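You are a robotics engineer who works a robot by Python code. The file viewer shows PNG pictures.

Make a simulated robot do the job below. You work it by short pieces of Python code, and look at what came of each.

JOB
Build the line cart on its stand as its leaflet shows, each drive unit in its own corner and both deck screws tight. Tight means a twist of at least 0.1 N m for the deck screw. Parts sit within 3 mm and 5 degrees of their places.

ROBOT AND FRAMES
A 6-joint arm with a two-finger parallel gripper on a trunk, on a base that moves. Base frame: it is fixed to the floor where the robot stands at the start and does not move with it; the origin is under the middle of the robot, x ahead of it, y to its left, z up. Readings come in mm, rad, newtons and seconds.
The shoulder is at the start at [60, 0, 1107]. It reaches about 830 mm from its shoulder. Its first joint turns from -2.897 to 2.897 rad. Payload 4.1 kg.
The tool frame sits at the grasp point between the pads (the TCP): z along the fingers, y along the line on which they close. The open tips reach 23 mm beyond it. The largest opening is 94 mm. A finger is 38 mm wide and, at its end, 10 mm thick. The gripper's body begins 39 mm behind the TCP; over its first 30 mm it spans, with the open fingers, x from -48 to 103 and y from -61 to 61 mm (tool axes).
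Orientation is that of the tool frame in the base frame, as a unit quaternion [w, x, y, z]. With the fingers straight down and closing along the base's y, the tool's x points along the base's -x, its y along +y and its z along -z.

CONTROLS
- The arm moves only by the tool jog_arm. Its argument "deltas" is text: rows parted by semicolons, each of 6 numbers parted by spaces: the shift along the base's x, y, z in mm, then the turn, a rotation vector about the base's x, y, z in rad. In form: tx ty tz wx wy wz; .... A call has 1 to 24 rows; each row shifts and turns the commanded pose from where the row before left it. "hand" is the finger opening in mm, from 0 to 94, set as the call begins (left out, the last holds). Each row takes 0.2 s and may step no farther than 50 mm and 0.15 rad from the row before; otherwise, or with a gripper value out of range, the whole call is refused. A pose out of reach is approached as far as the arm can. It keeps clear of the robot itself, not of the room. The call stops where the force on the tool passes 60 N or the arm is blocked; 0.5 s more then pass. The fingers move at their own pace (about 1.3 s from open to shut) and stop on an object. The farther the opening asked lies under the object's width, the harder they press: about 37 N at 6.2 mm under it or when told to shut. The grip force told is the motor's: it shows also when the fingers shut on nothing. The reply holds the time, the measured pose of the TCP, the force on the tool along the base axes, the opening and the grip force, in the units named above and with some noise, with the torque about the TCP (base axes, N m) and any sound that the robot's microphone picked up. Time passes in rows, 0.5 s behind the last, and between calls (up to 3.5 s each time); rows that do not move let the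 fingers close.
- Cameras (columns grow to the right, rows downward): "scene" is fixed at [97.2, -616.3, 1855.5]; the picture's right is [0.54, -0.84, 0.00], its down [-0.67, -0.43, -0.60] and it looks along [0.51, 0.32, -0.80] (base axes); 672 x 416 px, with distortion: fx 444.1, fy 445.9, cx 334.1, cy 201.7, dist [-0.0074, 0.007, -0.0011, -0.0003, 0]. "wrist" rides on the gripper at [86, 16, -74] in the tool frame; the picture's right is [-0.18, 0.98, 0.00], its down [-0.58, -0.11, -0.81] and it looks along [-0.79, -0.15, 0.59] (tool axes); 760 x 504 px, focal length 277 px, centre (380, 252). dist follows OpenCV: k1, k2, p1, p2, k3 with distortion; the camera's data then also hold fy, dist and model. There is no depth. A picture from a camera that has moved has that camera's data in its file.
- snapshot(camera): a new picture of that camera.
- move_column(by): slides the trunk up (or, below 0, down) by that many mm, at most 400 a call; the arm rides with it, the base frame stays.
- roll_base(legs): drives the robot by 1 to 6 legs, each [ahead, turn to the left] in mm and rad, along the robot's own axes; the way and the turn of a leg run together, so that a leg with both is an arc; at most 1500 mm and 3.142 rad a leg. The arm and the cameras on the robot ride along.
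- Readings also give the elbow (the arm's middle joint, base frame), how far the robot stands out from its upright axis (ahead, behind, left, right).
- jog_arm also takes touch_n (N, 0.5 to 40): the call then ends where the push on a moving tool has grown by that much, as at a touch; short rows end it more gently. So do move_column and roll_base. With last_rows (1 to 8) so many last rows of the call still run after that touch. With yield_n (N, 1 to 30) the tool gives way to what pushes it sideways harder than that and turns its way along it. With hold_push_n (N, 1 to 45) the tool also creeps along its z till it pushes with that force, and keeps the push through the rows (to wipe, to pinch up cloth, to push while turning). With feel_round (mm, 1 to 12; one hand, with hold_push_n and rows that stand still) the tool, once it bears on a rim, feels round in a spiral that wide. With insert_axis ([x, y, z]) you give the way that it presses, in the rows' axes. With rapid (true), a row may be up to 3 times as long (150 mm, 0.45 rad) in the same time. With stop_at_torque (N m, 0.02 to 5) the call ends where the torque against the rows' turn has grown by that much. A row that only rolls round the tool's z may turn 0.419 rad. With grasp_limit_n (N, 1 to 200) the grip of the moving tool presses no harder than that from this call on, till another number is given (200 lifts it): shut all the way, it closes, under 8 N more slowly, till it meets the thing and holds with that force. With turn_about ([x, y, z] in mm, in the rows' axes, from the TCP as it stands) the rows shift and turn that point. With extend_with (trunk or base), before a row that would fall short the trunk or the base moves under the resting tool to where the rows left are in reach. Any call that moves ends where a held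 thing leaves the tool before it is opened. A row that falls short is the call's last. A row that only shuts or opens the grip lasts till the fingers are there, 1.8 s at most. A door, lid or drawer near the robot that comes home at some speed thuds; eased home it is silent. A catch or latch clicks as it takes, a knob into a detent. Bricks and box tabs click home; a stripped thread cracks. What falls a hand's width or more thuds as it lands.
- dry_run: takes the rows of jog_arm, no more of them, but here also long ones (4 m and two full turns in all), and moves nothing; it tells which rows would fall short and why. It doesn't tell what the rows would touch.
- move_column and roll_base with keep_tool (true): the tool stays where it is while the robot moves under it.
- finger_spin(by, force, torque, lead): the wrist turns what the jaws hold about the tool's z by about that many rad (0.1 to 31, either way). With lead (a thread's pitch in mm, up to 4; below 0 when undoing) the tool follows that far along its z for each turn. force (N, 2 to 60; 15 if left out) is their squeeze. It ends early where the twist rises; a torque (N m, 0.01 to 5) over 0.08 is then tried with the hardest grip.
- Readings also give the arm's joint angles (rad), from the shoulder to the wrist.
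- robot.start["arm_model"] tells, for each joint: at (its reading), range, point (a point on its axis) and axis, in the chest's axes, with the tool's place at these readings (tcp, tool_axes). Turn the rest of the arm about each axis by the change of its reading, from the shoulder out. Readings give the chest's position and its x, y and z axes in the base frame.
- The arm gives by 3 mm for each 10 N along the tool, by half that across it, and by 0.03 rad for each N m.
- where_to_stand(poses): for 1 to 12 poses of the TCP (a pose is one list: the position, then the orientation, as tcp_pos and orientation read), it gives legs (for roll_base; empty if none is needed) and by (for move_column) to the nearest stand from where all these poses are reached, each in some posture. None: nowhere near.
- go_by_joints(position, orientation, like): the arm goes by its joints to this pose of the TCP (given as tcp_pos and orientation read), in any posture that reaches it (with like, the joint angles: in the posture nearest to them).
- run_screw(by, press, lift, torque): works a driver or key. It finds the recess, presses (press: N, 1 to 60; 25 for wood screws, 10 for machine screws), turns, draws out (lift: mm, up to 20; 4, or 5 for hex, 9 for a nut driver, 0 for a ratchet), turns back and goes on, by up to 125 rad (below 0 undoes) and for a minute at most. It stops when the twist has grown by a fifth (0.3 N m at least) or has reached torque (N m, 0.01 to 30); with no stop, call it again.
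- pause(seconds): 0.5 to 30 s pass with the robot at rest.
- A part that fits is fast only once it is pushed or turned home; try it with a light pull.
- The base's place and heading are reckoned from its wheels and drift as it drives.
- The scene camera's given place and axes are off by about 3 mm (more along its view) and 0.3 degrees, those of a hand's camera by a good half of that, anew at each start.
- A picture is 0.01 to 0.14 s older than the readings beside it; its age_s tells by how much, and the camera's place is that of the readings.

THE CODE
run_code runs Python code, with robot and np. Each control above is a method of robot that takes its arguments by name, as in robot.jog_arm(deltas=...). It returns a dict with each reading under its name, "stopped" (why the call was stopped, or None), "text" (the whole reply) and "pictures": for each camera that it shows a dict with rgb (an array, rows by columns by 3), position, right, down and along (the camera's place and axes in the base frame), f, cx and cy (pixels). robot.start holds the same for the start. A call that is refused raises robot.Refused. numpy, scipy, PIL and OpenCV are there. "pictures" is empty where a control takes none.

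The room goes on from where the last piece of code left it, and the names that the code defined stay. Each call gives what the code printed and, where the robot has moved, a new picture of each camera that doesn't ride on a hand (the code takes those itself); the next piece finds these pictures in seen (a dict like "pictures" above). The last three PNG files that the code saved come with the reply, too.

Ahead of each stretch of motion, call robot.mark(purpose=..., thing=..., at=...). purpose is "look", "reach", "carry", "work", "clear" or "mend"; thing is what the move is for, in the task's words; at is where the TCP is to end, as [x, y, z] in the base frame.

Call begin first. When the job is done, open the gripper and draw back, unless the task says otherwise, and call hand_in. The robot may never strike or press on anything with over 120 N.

Request:
begin()

```text
The code runs in /workdir/runs/start0.
t: 0.0
tcp_pos: [218.8, -201.5, 1201.3]
orientation: [0.0, -0.001, 1.0, 0.0]
contact_force: [0.1, 0.2, 0.2]
moment: [0.04, -0.03, 0.01]
finger_gap: 94.0
gripper_force: 0.1
joint angles: [0.902, -0.375, 0.0, 2.15, 0.0, 1.367, -0.901]
elbow: [7.1, 64.4, 1410.6]
trunk travel left (down, up): [-537.0, 53.0]
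robot x, y, heading: [-1.0, 0.6, -0.0]
stands out: [272.0, 255.0, 271.0, 268.0]
chest position: [-0.2, -0.0, 1108.0]
chest axes: [[1.0, 0.0, 0.0], [0.0, 1.0, 0.0], [0.0, 0.0, 1.0]]
at 0 s; pictures: scene
```

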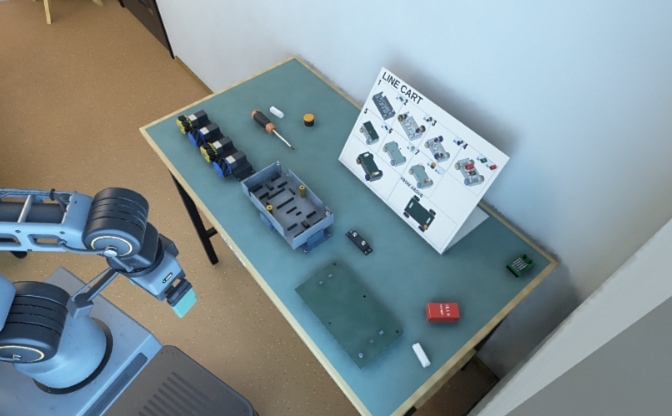

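```python
import cv2, os
from PIL import Image
print(robot.start.keys())
print(robot.start['text'])
print(robot.start['arm_model'])
s=robot.snapshot(camera='scene')
p=s['pictures']['scene']
print({k:v for k,v in p.items() if k!='rgb'})
w=robot.snapshot(camera='wrist')['pictures']['wrist']
print({k:v for k,v in w.items() if k!='rgb'})
Image.fromarray(p['rgb']).resize((2016,1248),Image.LANCZOS).save('scene.png')
Image.fromarray(w['rgb']).save('wrist.png')
```

```text
dict_keys(['stopped', 'text', 't', 'tcp_pos', 'orientation', 'contact_force', 'moment', 'finger_gap', 'gripper_force', 'joint angles', 'elbow', 'trunk travel left (down, up)', 'robot x, y, heading', 'stands out', 'chest position', 'chest axes', 'pictures', 'arm_model'])
t: 0.0
tcp_pos: [218.8, -201.5, 1201.3]
orientation: [0.0, -0.001, 1.0, 0.0]
contact_force: [0.1, 0.2, 0.2]
moment: [0.04, -0.03, 0.01]
finger_gap: 94.0
gripper_force: 0.1
joint angles: [0.902, -0.375, 0.0, 2.15, 0.0, 1.367, -0.901]
elbow: [7.1, 64.4, 1410.6]
trunk travel left (down, up): [-537.0, 53.0]
robot x, y, heading: [-1.0, 0.6, -0.0]
stands out: [272.0, 255.0, 271.0, 268.0]
chest position: [-0.2, -0.0, 1108.0]
chest axes: [[1.0, 0.0, 0.0], [0.0, 1.0, 0.0], [0.0, 0.0, 1.0]]
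{'at': [0.90146, -0.37437, 0.0, 2.14937, 0.0, 1.36677, -0.90146], 'range': [[-2.86234, 2.86234], [-1.46608, 2.05949], [0.0, 0.0], [0.03491, 2.56563], [-2.86234, 2.86234], [-2.00713, 2.00713], [-3.00197, 3.00197]], 'point': [[60.0, 0.0, -160.8], [60.0, 0.0, 0.1], [38.8, 26.8, 87.2], [10.1, 63.1, 303.9], [80.2, -25.5, 317.5], [219.3, -201.4, 271.0], [219.3, -201.4, 201.0]], 'axis': [[0.0, 0.0, -1.0], [0.7842, 0.6205, 0.0], [0.0, 0.0, 0.0], [0.7842, 0.6205, 0.0], [0.6076, -0.768, -0.2028], [0.7842, 0.6205, -0.0001], [-0.0001, 0.0001, -1.0]], 'slides': [False, False, False, False, False, False, False], 'tcp': [219.3, -201.4, 94.0], 'tool_axes': [[-1.0, 0.0, 0.0001], [0.0, 1.0, 0.0001], [-0.0001, 0.0001, -1.0]]}
{'position': array([  97.2, -616.3, 1855.5]), 'right': array([ 0.5385, -0.8427,  0.    ]), 'down': array([-0.6726, -0.4298, -0.6024]), 'along': array([ 0.5076,  0.3244, -0.7982]), 'f': 444.1, 'cx': 334.1, 'cy': 201.7, 'fy': 445.9, 'dist': array([-0.0074,  0.007 , -0.0011, -0.0003,  0.    ]), 'model': 'radial', 'age_s': 0.027}
{'position': array([ 133. , -186.2, 1274.9]), 'right': array([ 1.845e-01,  9.828e-01, -5.000e-04]), 'down': array([ 0.5821, -0.1088,  0.8058]), 'along': array([ 0.7919, -0.149 , -0.5922]), 'f': 277.2, 'cx': 380.0, 'cy': 252.0, 'age_s': 0.018}
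at 0 s; pictures: wrist.png
```

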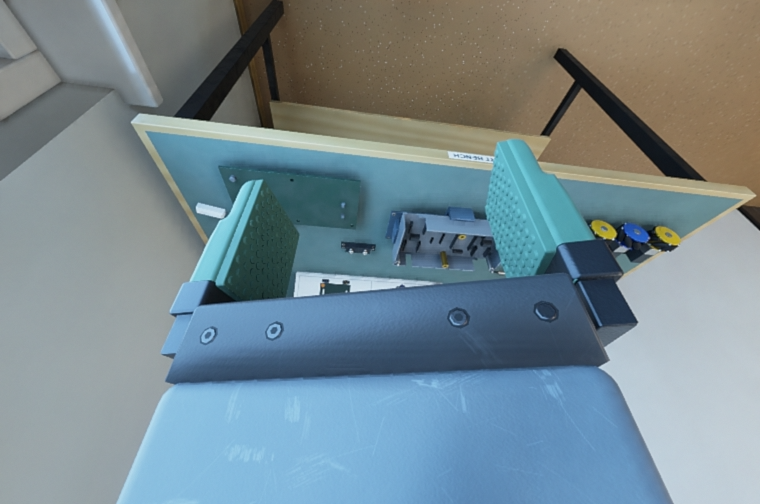

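View /workdir/runs/start0/scene.png

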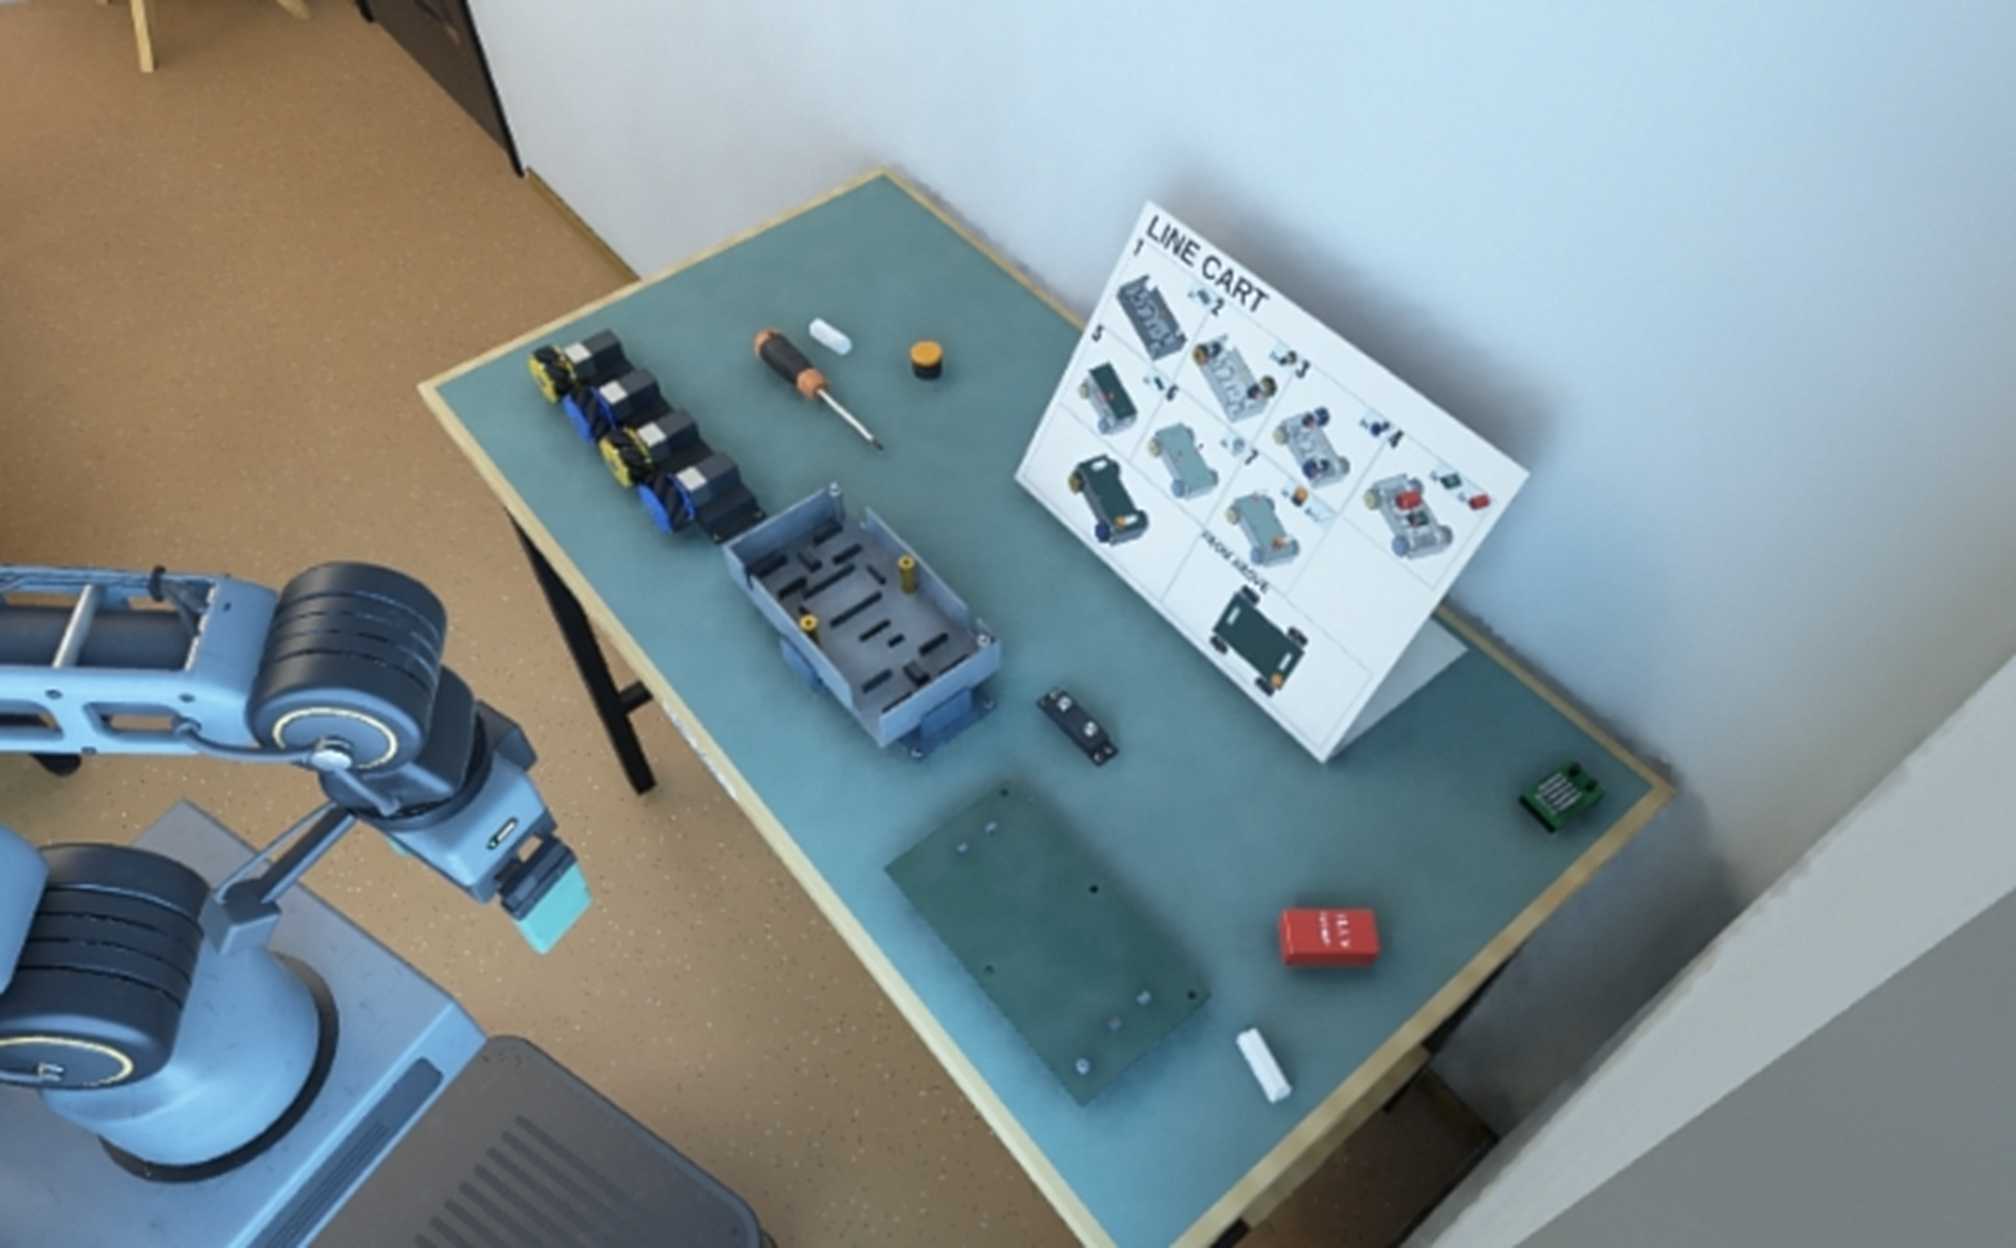

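```python
from scipy.spatial.transform import Rotation as Rot
def snap(cam,n=1):
    ps=[robot.snapshot(camera=cam)['pictures'][cam] for i in range(n)]
    q=dict(ps[0]); q['rgb']=np.mean([a['rgb'].astype(np.float32) for a in ps],axis=0)
    for k in ['position','right','down','along']:
        q[k]=np.mean([a[k] for a in ps],axis=0)
    return q
def K(p): return np.array([[p['f'],0,p['cx']],[0,p.get('fy',p['f']),p['cy']],[0,0,1.]])
def Rm(p): return np.array([p['right'],p['down'],p['along']],float)
def ray(p,u,v):
    d=p.get('dist',np.zeros(5))
    xy=cv2.undistortPoints(np.array([[[u,v]]],float),K(p),np.array(d,float))[0,0]
    r=Rm(p).T@np.array([xy[0],xy[1],1.]); return r/np.linalg.norm(r)
def onz(p,u,v,z):
    r=ray(p,u,v); o=p['position']; return o+r*(z-o[2])/r[2]
def proj(p,P):
    P=np.asarray(P,float); sh=P.shape
    c=(P.reshape(-1,3)-p['position'])@Rm(p).T
    x=c[:,0]/c[:,2]; y=c[:,1]/c[:,2]
    if 'dist' in p:
        k1,k2,p1,p2,k3=p['dist']; r2=x*x+y*y; f=1+k1*r2+k2*r2**2+k3*r2**3
        x,y=x*f+2*p1*x*y+p2*(r2+2*x*x), y*f+p1*(r2+2*y*y)+2*p2*x*y
    return np.stack([x*p['f']+p['cx'],y*p.get('fy',p['f'])+p['cy']],-1).reshape(sh[:-1]+(2,))
def tri(*obs):
    A=np.zeros((3,3));b=np.zeros(3)
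    for p,u,v in obs:
        r=ray(p,u,v);M=np.eye(3)-np.outer(r,r);A+=M;b+=M@p['position']
    X=np.linalg.solve(A,b)
    return X,[np.round(proj(p,X)-[u,v],1) for p,u,v in obs]
def u8(a): return np.clip(a,0,255).astype(np.uint8)
def crop(p,x0,y0,x1,y1,s,name,gamma=1.0,grid=True,pts=None,step=None):
    im=p['rgb'].astype(np.float32)
    M=np.array([[s,0,-x0*s],[0,s,-y0*s]],float)
    o=cv2.warpAffine(im,M,(int((x1-x0)*s),int((y1-y0)*s)),flags=cv2.INTER_CUBIC)
    o=u8(255*(np.clip(o,0,255)/255)**gamma).copy()
    if grid:
        st=step or (10 if s>=5 else 20 if s>=2.5 else 50)
        for x in range(int(np.ceil(x0/st)*st),int(x1),st):
            X=int((x-x0)*s); cv2.line(o,(X,0),(X,8),(255,0,0),1); cv2.putText(o,str(x),(X-12,20),0,0.4,(255,0,0),1)
        for y in range(int(np.ceil(y0/st)*st),int(y1),st):
            Y=int((y-y0)*s); cv2.line(o,(0,Y),(8,Y),(255,0,0),1); cv2.putText(o,str(y),(10,Y+4),0,0.4,(255,0,0),1)
    if pts is not None:
        for q in np.reshape(pts,(-1,2)):
            cv2.drawMarker(o,(int(round((q[0]-x0)*s)),int(round((q[1]-y0)*s))),(255,0,255),cv2.MARKER_CROSS,9,1)
    Image.fromarray(o).save(name); return o
S0=snap('scene',16); W0=snap('wrist',12)
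crop(S0,330,55,520,265,6,'a.png')
crop(W0,120,100,760,310,2.5,'b.png')
crop(S0,130,50,400,280,5,'c.png',gamma=0.8)
```

```text
at 0 s; pictures: a.png, b.png, c.png
```

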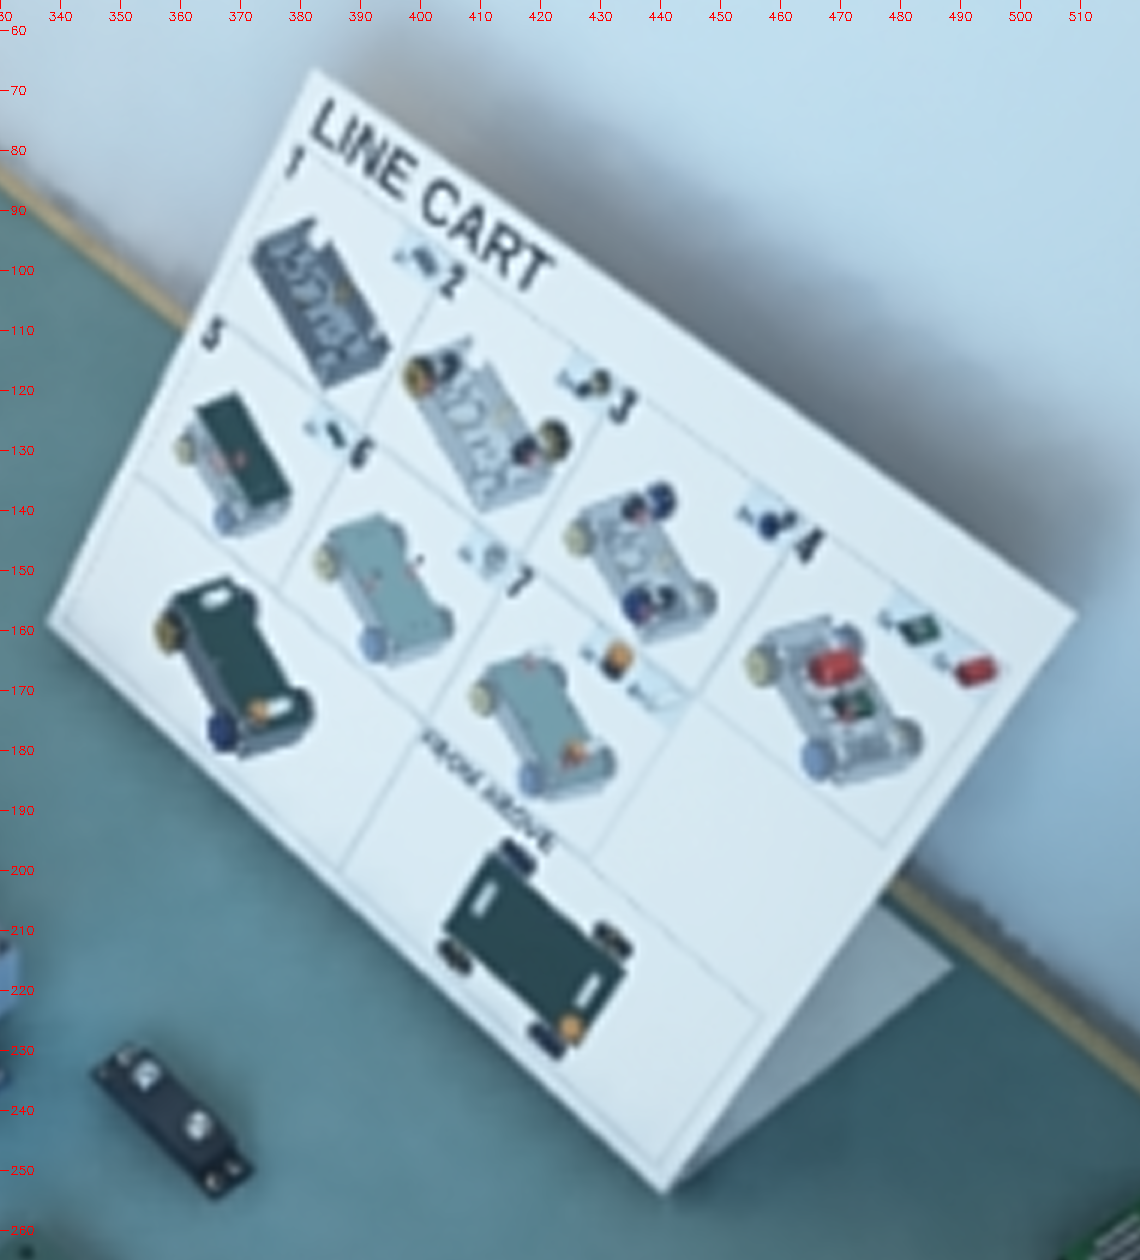

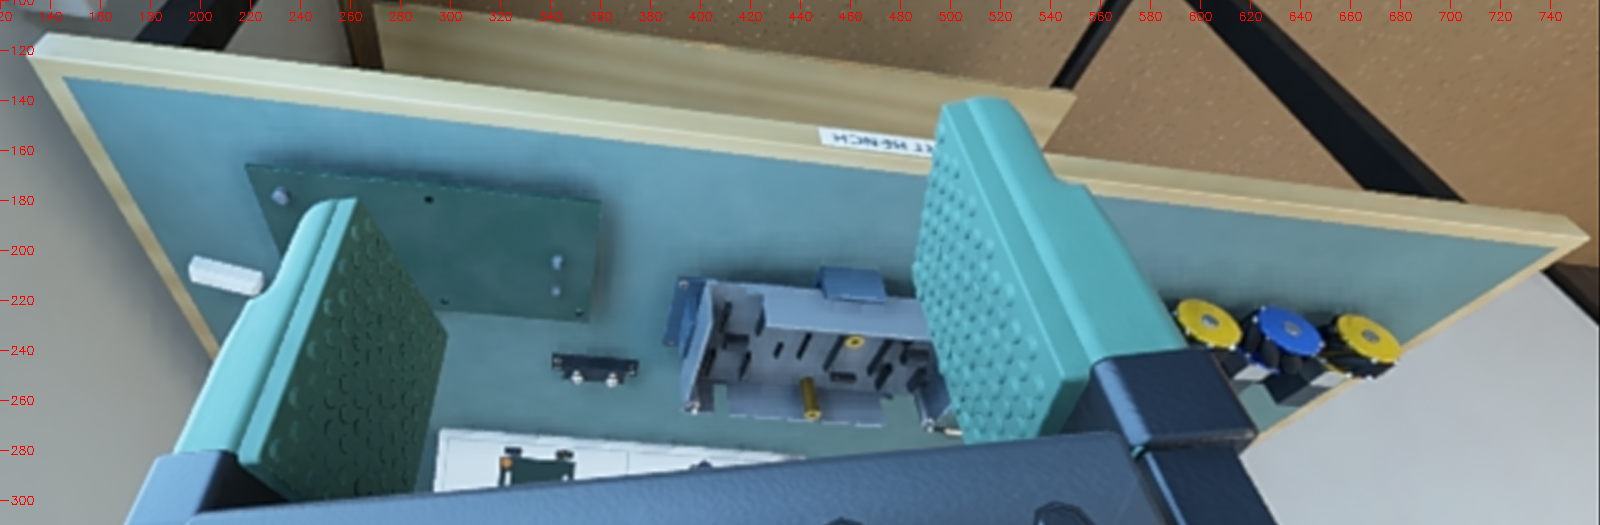

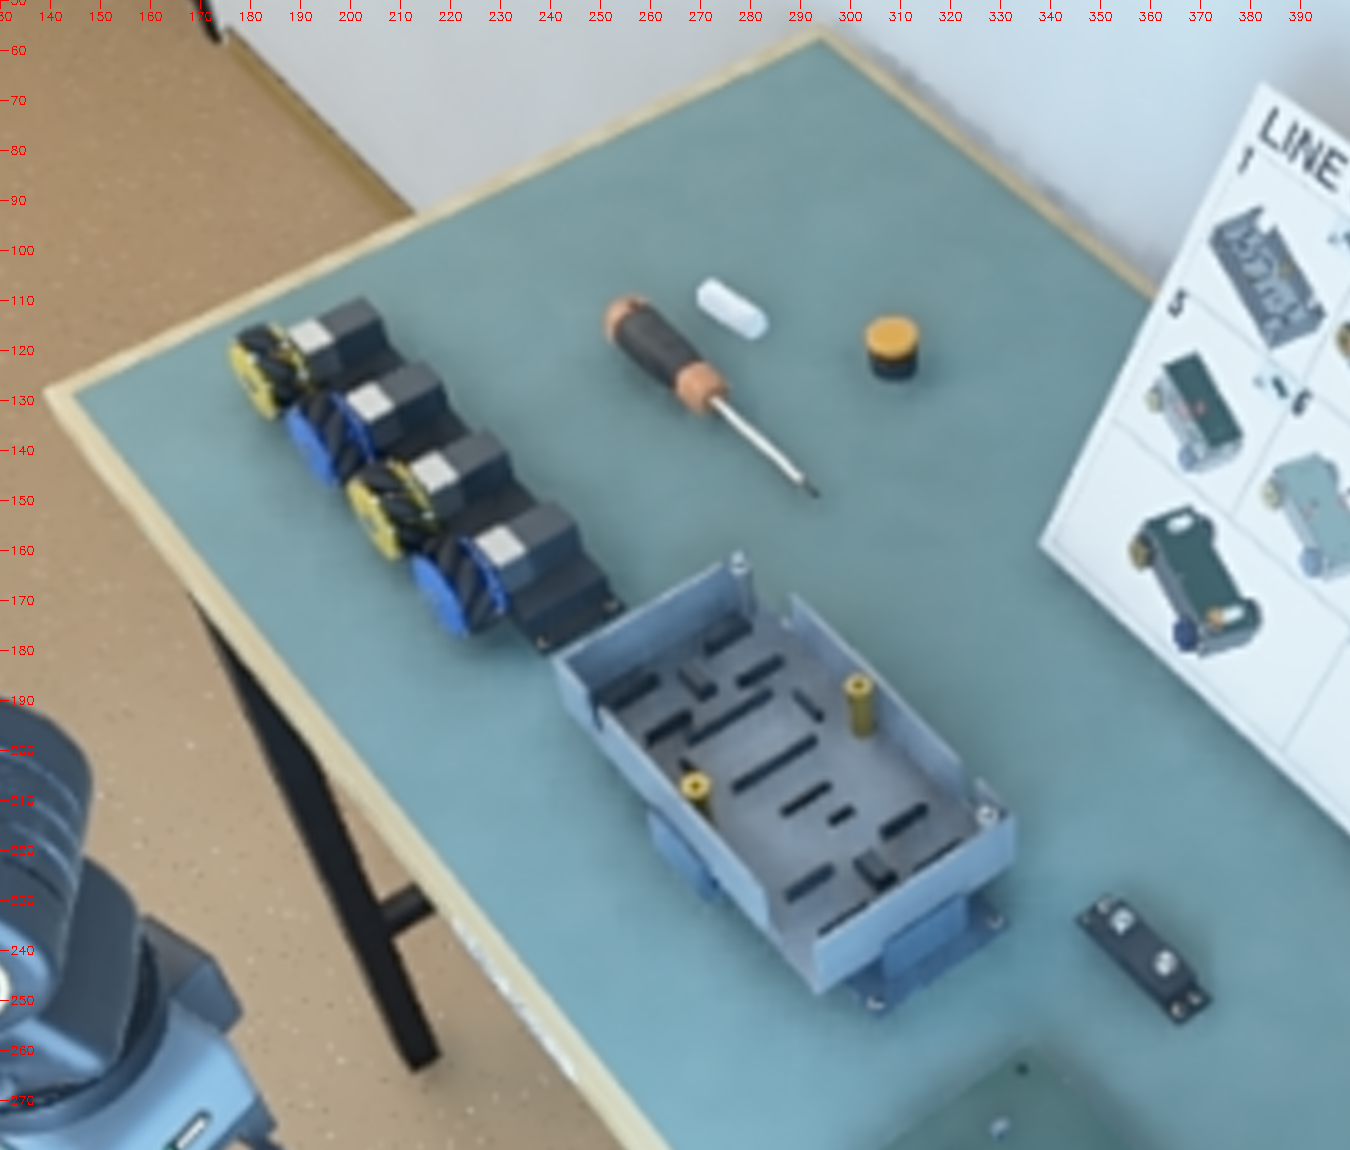

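```python
print('table corner', tri((S0,138.7,128.6),(W0,755.5,195.5)))
print('mat corner', tri((S0,144.5,129),(W0,742,199)))
print('post near', tri((S0,269,207),(W0,461.6,236.5)))
print('post far', tri((S0,301.7,187.2),(W0,445.2,265.3)))
print('stand screw', tri((S0,305.1,250.4),(W0,393.3,214)))
print('screw1', tri((S0,354.3,234),(W0,364.8,252)))
print('screw2', tri((S0,363,242.5),(W0,351,251)))
print('deck hole', tri((S0,334.3,263.7),(W0,351.5,225)))
print('leaflet corner', tri((S0,440.7,254),(W0,296,271.5)))
crop(S0,280,220,570,416,5,'a.png',gamma=0.8)
def ortho(p,x0,x1,y0,y1,z,s,name,gamma=1.0,st=50,pts=None):
    # picture: up=+x, left=+y
    xs=x1-np.arange(int((x1-x0)*s))/s; ys=y1-np.arange(int((y1-y0)*s))/s
    X,Y=np.meshgrid(xs,ys,indexing='ij')
    uv=proj(p,np.stack([X,Y,np.full_like(X,z)],-1)).astype(np.float32)
    o=cv2.remap(p['rgb'].astype(np.float32),uv[...,0],uv[...,1],cv2.INTER_CUBIC)
    o=u8(255*(np.clip(o,0,255)/255)**gamma).copy()
    for x in np.arange(np.ceil(x0/st)*st,x1,st):
        Yp=int(round((x1-x)*s)); cv2.line(o,(0,Yp),(8,Yp),(255,0,0),1); cv2.putText(o,str(int(x)),(10,Yp+4),0,0.4,(255,0,0),1)
        for y in np.arange(np.ceil(y0/st)*st,y1,st):
            cv2.circle(o,(int(round((y1-y)*s)),Yp),1,(255,0,0),-1)
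    for y in np.arange(np.ceil(y0/st)*st,y1,st):
        Xp=int(round((y1-y)*s)); cv2.line(o,(Xp,0),(Xp,8),(255,0,0),1); cv2.putText(o,str(int(y)),(Xp-14,20),0,0.4,(255,0,0),1)
    if pts is not None:
        for q in pts: cv2.drawMarker(o,(int(round((y1-q[1])*s)),int(round((x1-q[0])*s))),(255,0,255),cv2.MARKER_CROSS,9,1)
    if name: Image.fromarray(o).save(name)
    return o
```

```text
table corner (array([639.0222535 , 473.79919459, 859.89106969]), [array([-0.1, -0. ]), array([-0.2,  0. ])])
mat corner (array([649.95757418, 461.35620011, 855.86421778]), [array([-0.2, -0. ]), array([-0.3,  0. ])])
post near (array([ 583.87495773, -104.38835729,  922.52103568]), [array([0.2, 0.3]), array([0.4, 0.3])])
post far (array([ 685.35049875, -136.71450768,  920.90124545]), [array([0. , 0.1]), array([0.1, 0.1])])
stand screw (array([ 553.32761507, -236.28743347,  866.12311189]), [array([0.1, 0.3]), array([0.3, 0.3])])
screw1 (array([ 657.05934889, -321.40074073,  878.90014134]), [array([0.1, 0.4]), array([0.3, 0.3])])
screw2 (array([ 647.29559551, -353.36136193,  878.48578241]), [array([0.1, 0.3]), array([0.2, 0.2])])
deck hole (array([ 553.09048648, -325.73471172,  882.77786293]), [array([0.1, 0.5]), array([0.4, 0.4])])
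leaflet corner (array([ 733.03746653, -535.67430355,  862.89879577]), [array([0.1, 0.6]), array([0.4, 0.4])])
at 0 s; pictures: a.png
```

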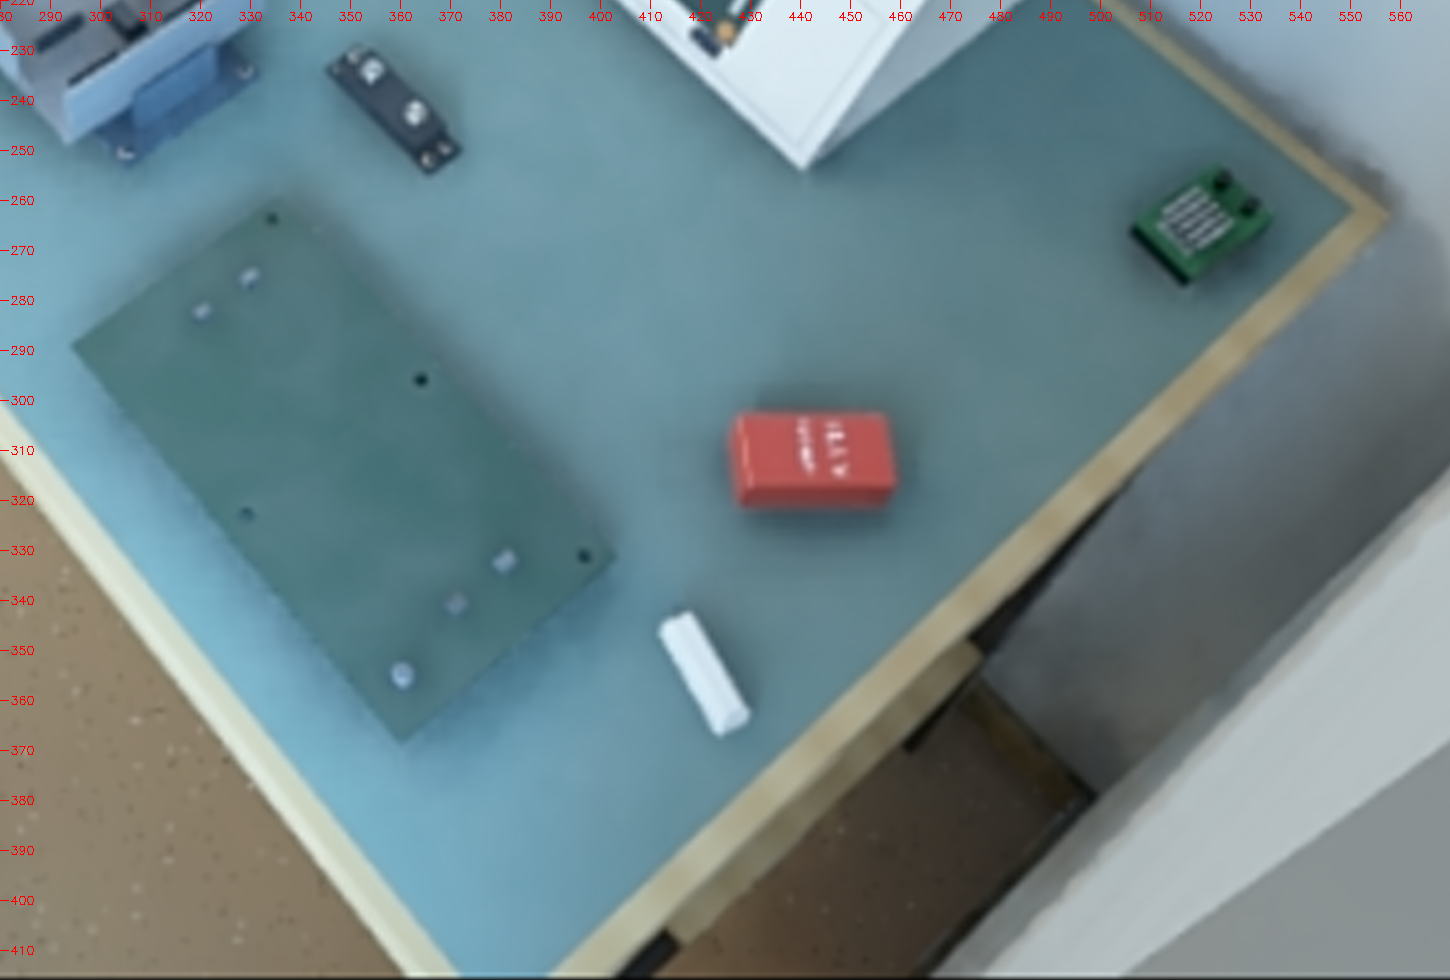

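```python
ortho(S0,280,1200,-900,520,862,1.1,'a.png',gamma=0.8)
src=np.float32([[382.3,66],[509.8,157.3],[440.7,254.2],[337.6,158.8]])
A=onz(S0,337.6,158.8,862);B=onz(S0,440.7,254.2,862);print(A,B,np.linalg.norm(A-B))
u=(A-B)/np.linalg.norm(A-B)
for (px,Q) in [((382.3,66),A),((509.8,157.3),B)]:
    r=ray(S0,*px);t=((Q-S0['position'])@u)/(r@u);T=S0['position']+t*r;print(T,T-Q,np.linalg.norm(T-Q))
H=cv2.getPerspectiveTransform(src,np.float32([[0,0],[1400,0],[1400,1000],[0,1000]]))
Image.fromarray(u8(cv2.warpPerspective(S0['rgb'],H,(1400,1000),flags=cv2.INTER_LANCZOS4))).save('b.png')
```

```text
[ 870.97457517 -134.35421742  862.        ] [ 734.59376487 -534.87813976  862.        ] 423.1065324365521
[1014.78673631 -183.32312532 1123.37791429] [143.81216114 -48.96890791 261.37791429] 302.3215270429676
[ 876.74494748 -583.28147447 1124.99179365] [142.15118261 -48.4033347  262.99179365] 302.8440606220679
at 0 s; pictures: a.png, b.png
```

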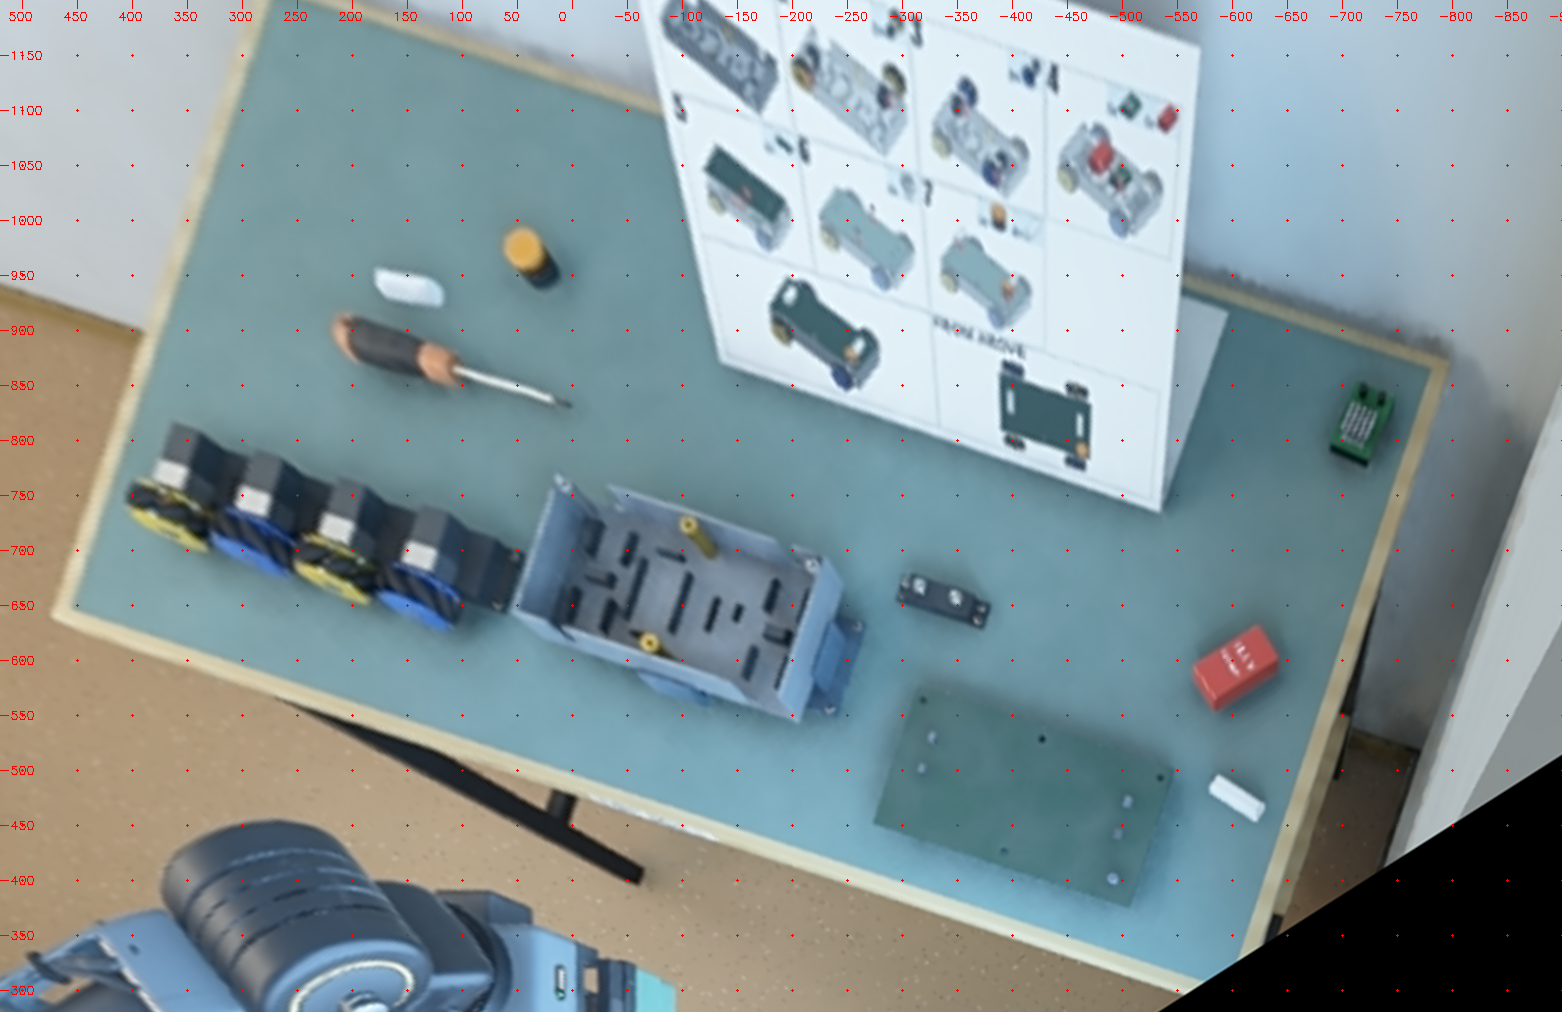

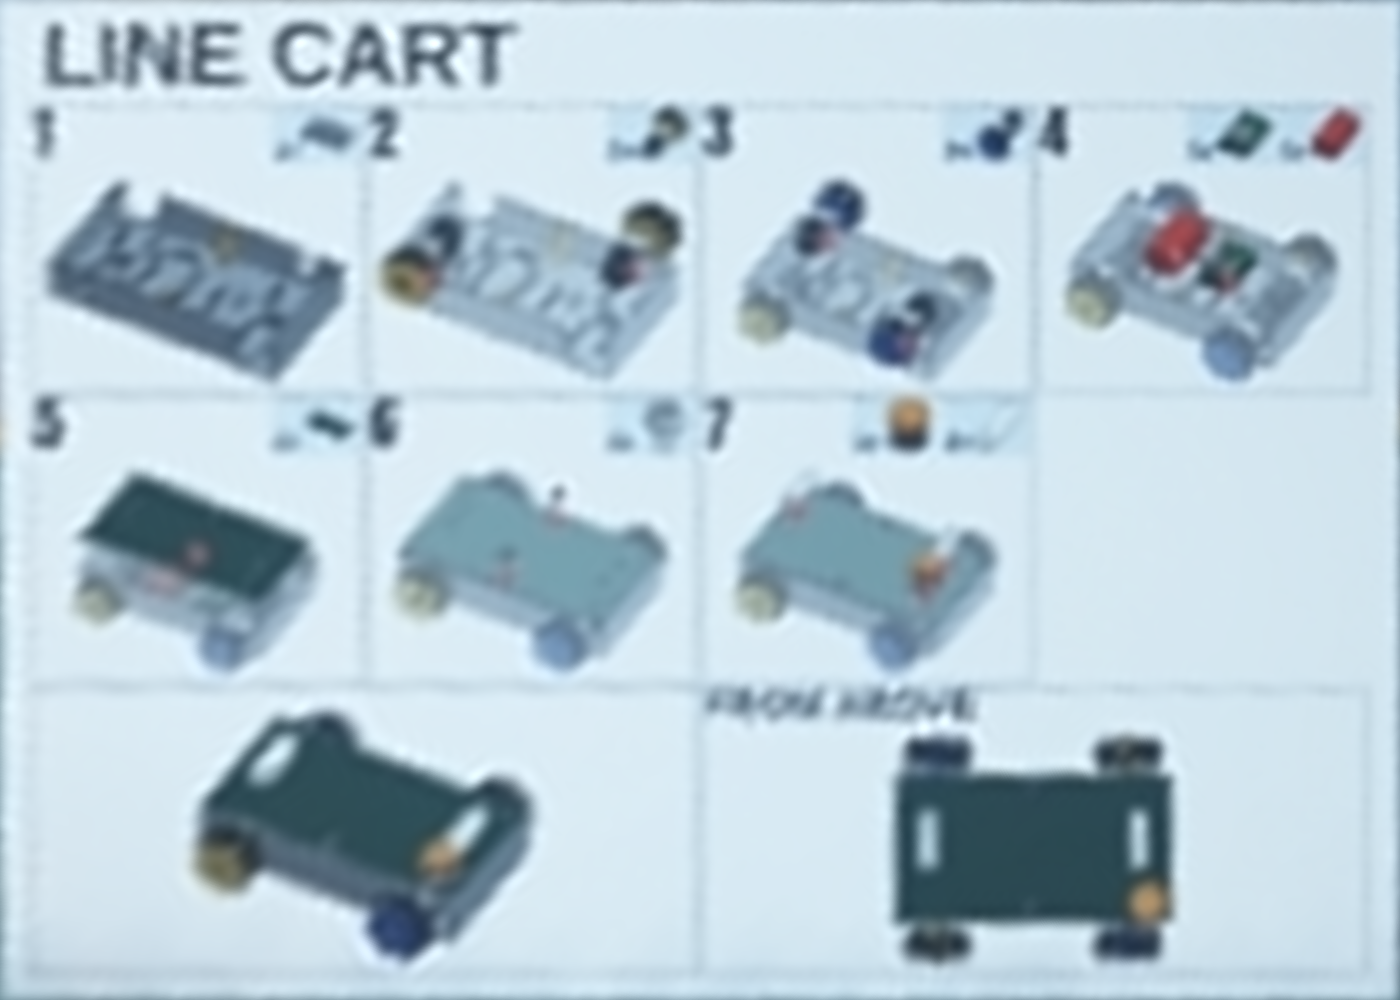

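```python
c1=onz(S0,138.7,128.6,862);c2=onz(S0,294,54.5,862);c3=onz(S0,558,263,862);c4=onz(W0,131,123,862)
print(c1,c2,c3,c4)
for d in (c2-c1,c3-c4): print(np.degrees(np.arctan2(d[1],d[0])),np.linalg.norm(d))
for d in (c1-c4,c2-c3): print(np.degrees(np.arctan2(d[1],d[0]))-90,np.linalg.norm(d))
TH=np.radians(-18.0)
RT=Rot.from_euler('z',TH).as_matrix()
def T(P): return RT.T@np.asarray(P,float)
def Bs(P): return RT@np.asarray(P,float)
np.set_printoptions(precision=2,suppress=True,linewidth=150)
for n,c in zip('1234',(c1,c2,c3,c4)): print(n,T(c))
print('leg foot L',T(tri((S0,215,263),(W0,560,51))[0]), T(onz(W0,560,51,0)))
print('leg foot R',T(onz(W0,277,3,0)))
print('crossbar L', T(tri((S0,208,234),(W0,577,85))[0]))
print('skirting',T(onz(W0,243,0,0)),T(onz(W0,270,100,0)))
print('floor corner',T(onz(S0,470,360,0)))
for n,(u,v,z) in dict(ctrl=(520,265,875),batt=(442,310,885),bar2=(421,354,872),bar1=(276,111,872),beacon=(308,117,890),deck=(348,311,882),drv_end=(254,112,877),drv_tip=(293.5,149,866),u1=(198,114,920),u2=(210,127,920),u3=(223,141,920),u4=(236,155,920)).items(): print(n,T(onz(S0,u,v,z)))
def quat(R): q=Rot.from_matrix(R).as_quat(); return [q[3],q[0],q[1],q[2]]
def qR(q): return Rot.from_quat([q[1],q[2],q[3],q[0]]).as_matrix()
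RD=np.diag([-1.,1,-1])
for P in ([992,-432,885],[896,317,885],[640,81,900]):
    print(robot.where_to_stand(poses=[list(Bs(P))+quat(RT@RD)])['text'])
crop(W0,0,0,760,260,2,'a.png')
crop(S0,0,170,280,416,4,'b.png')
```

```text
[637.91435934 471.29374329 862.        ] [1225.82959394  282.51611997  862.        ] [ 871.42777298 -797.52326694  862.        ] [ 284.74084869 -605.26813402  862.        ]
-17.801651372045114 617.4798086889883
-18.14377840099325 617.384469568386
-18.162431884987612 1133.0123584129892
-18.1666221055185 1136.6994888577888
1 [461.05 645.35 862.  ]
2 [1078.53  647.49  862.  ]
3 [1075.23 -489.2   862.  ]
4 [ 457.84 -487.65  862.  ]
leg foot L [513.79 649.39 -67.19] [498.32 613.22   0.  ]
leg foot R [ 493.44 -459.71    0.  ]
crossbar L [525.69 599.24 235.79]
skirting [ 500.43 -575.48    0.  ] [ 835.22 -545.92    0.  ]
floor corner [1087.31 -462.63    0.  ]
ctrl [ 986.46 -432.73  875.  ]
batt [ 742.21 -390.95  885.  ]
bar2 [ 635.84 -429.05  872.  ]
bar1 [842.56 424.62 872.  ]
beacon [894.77 318.97 890.  ]
deck [ 573.41 -253.43  882.  ]
drv_end [781.64 461.15 877.  ]
drv_tip [788.89 255.44 866.  ]
u1 [620.56 519.02 920.  ]
u2 [620.26 444.81 920.  ]
u3 [620.13 368.82 920.  ]
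u4 [620.01 296.75 920.  ]
legs: None
by: None
legs: [[0.0, 0.321], [474.3, 0.0], [0.0, -0.321]]
by: -200.0
legs: [[75.0, 0.0]]
by: 0.0
at 0 s; pictures: scene, a.png, b.png
```

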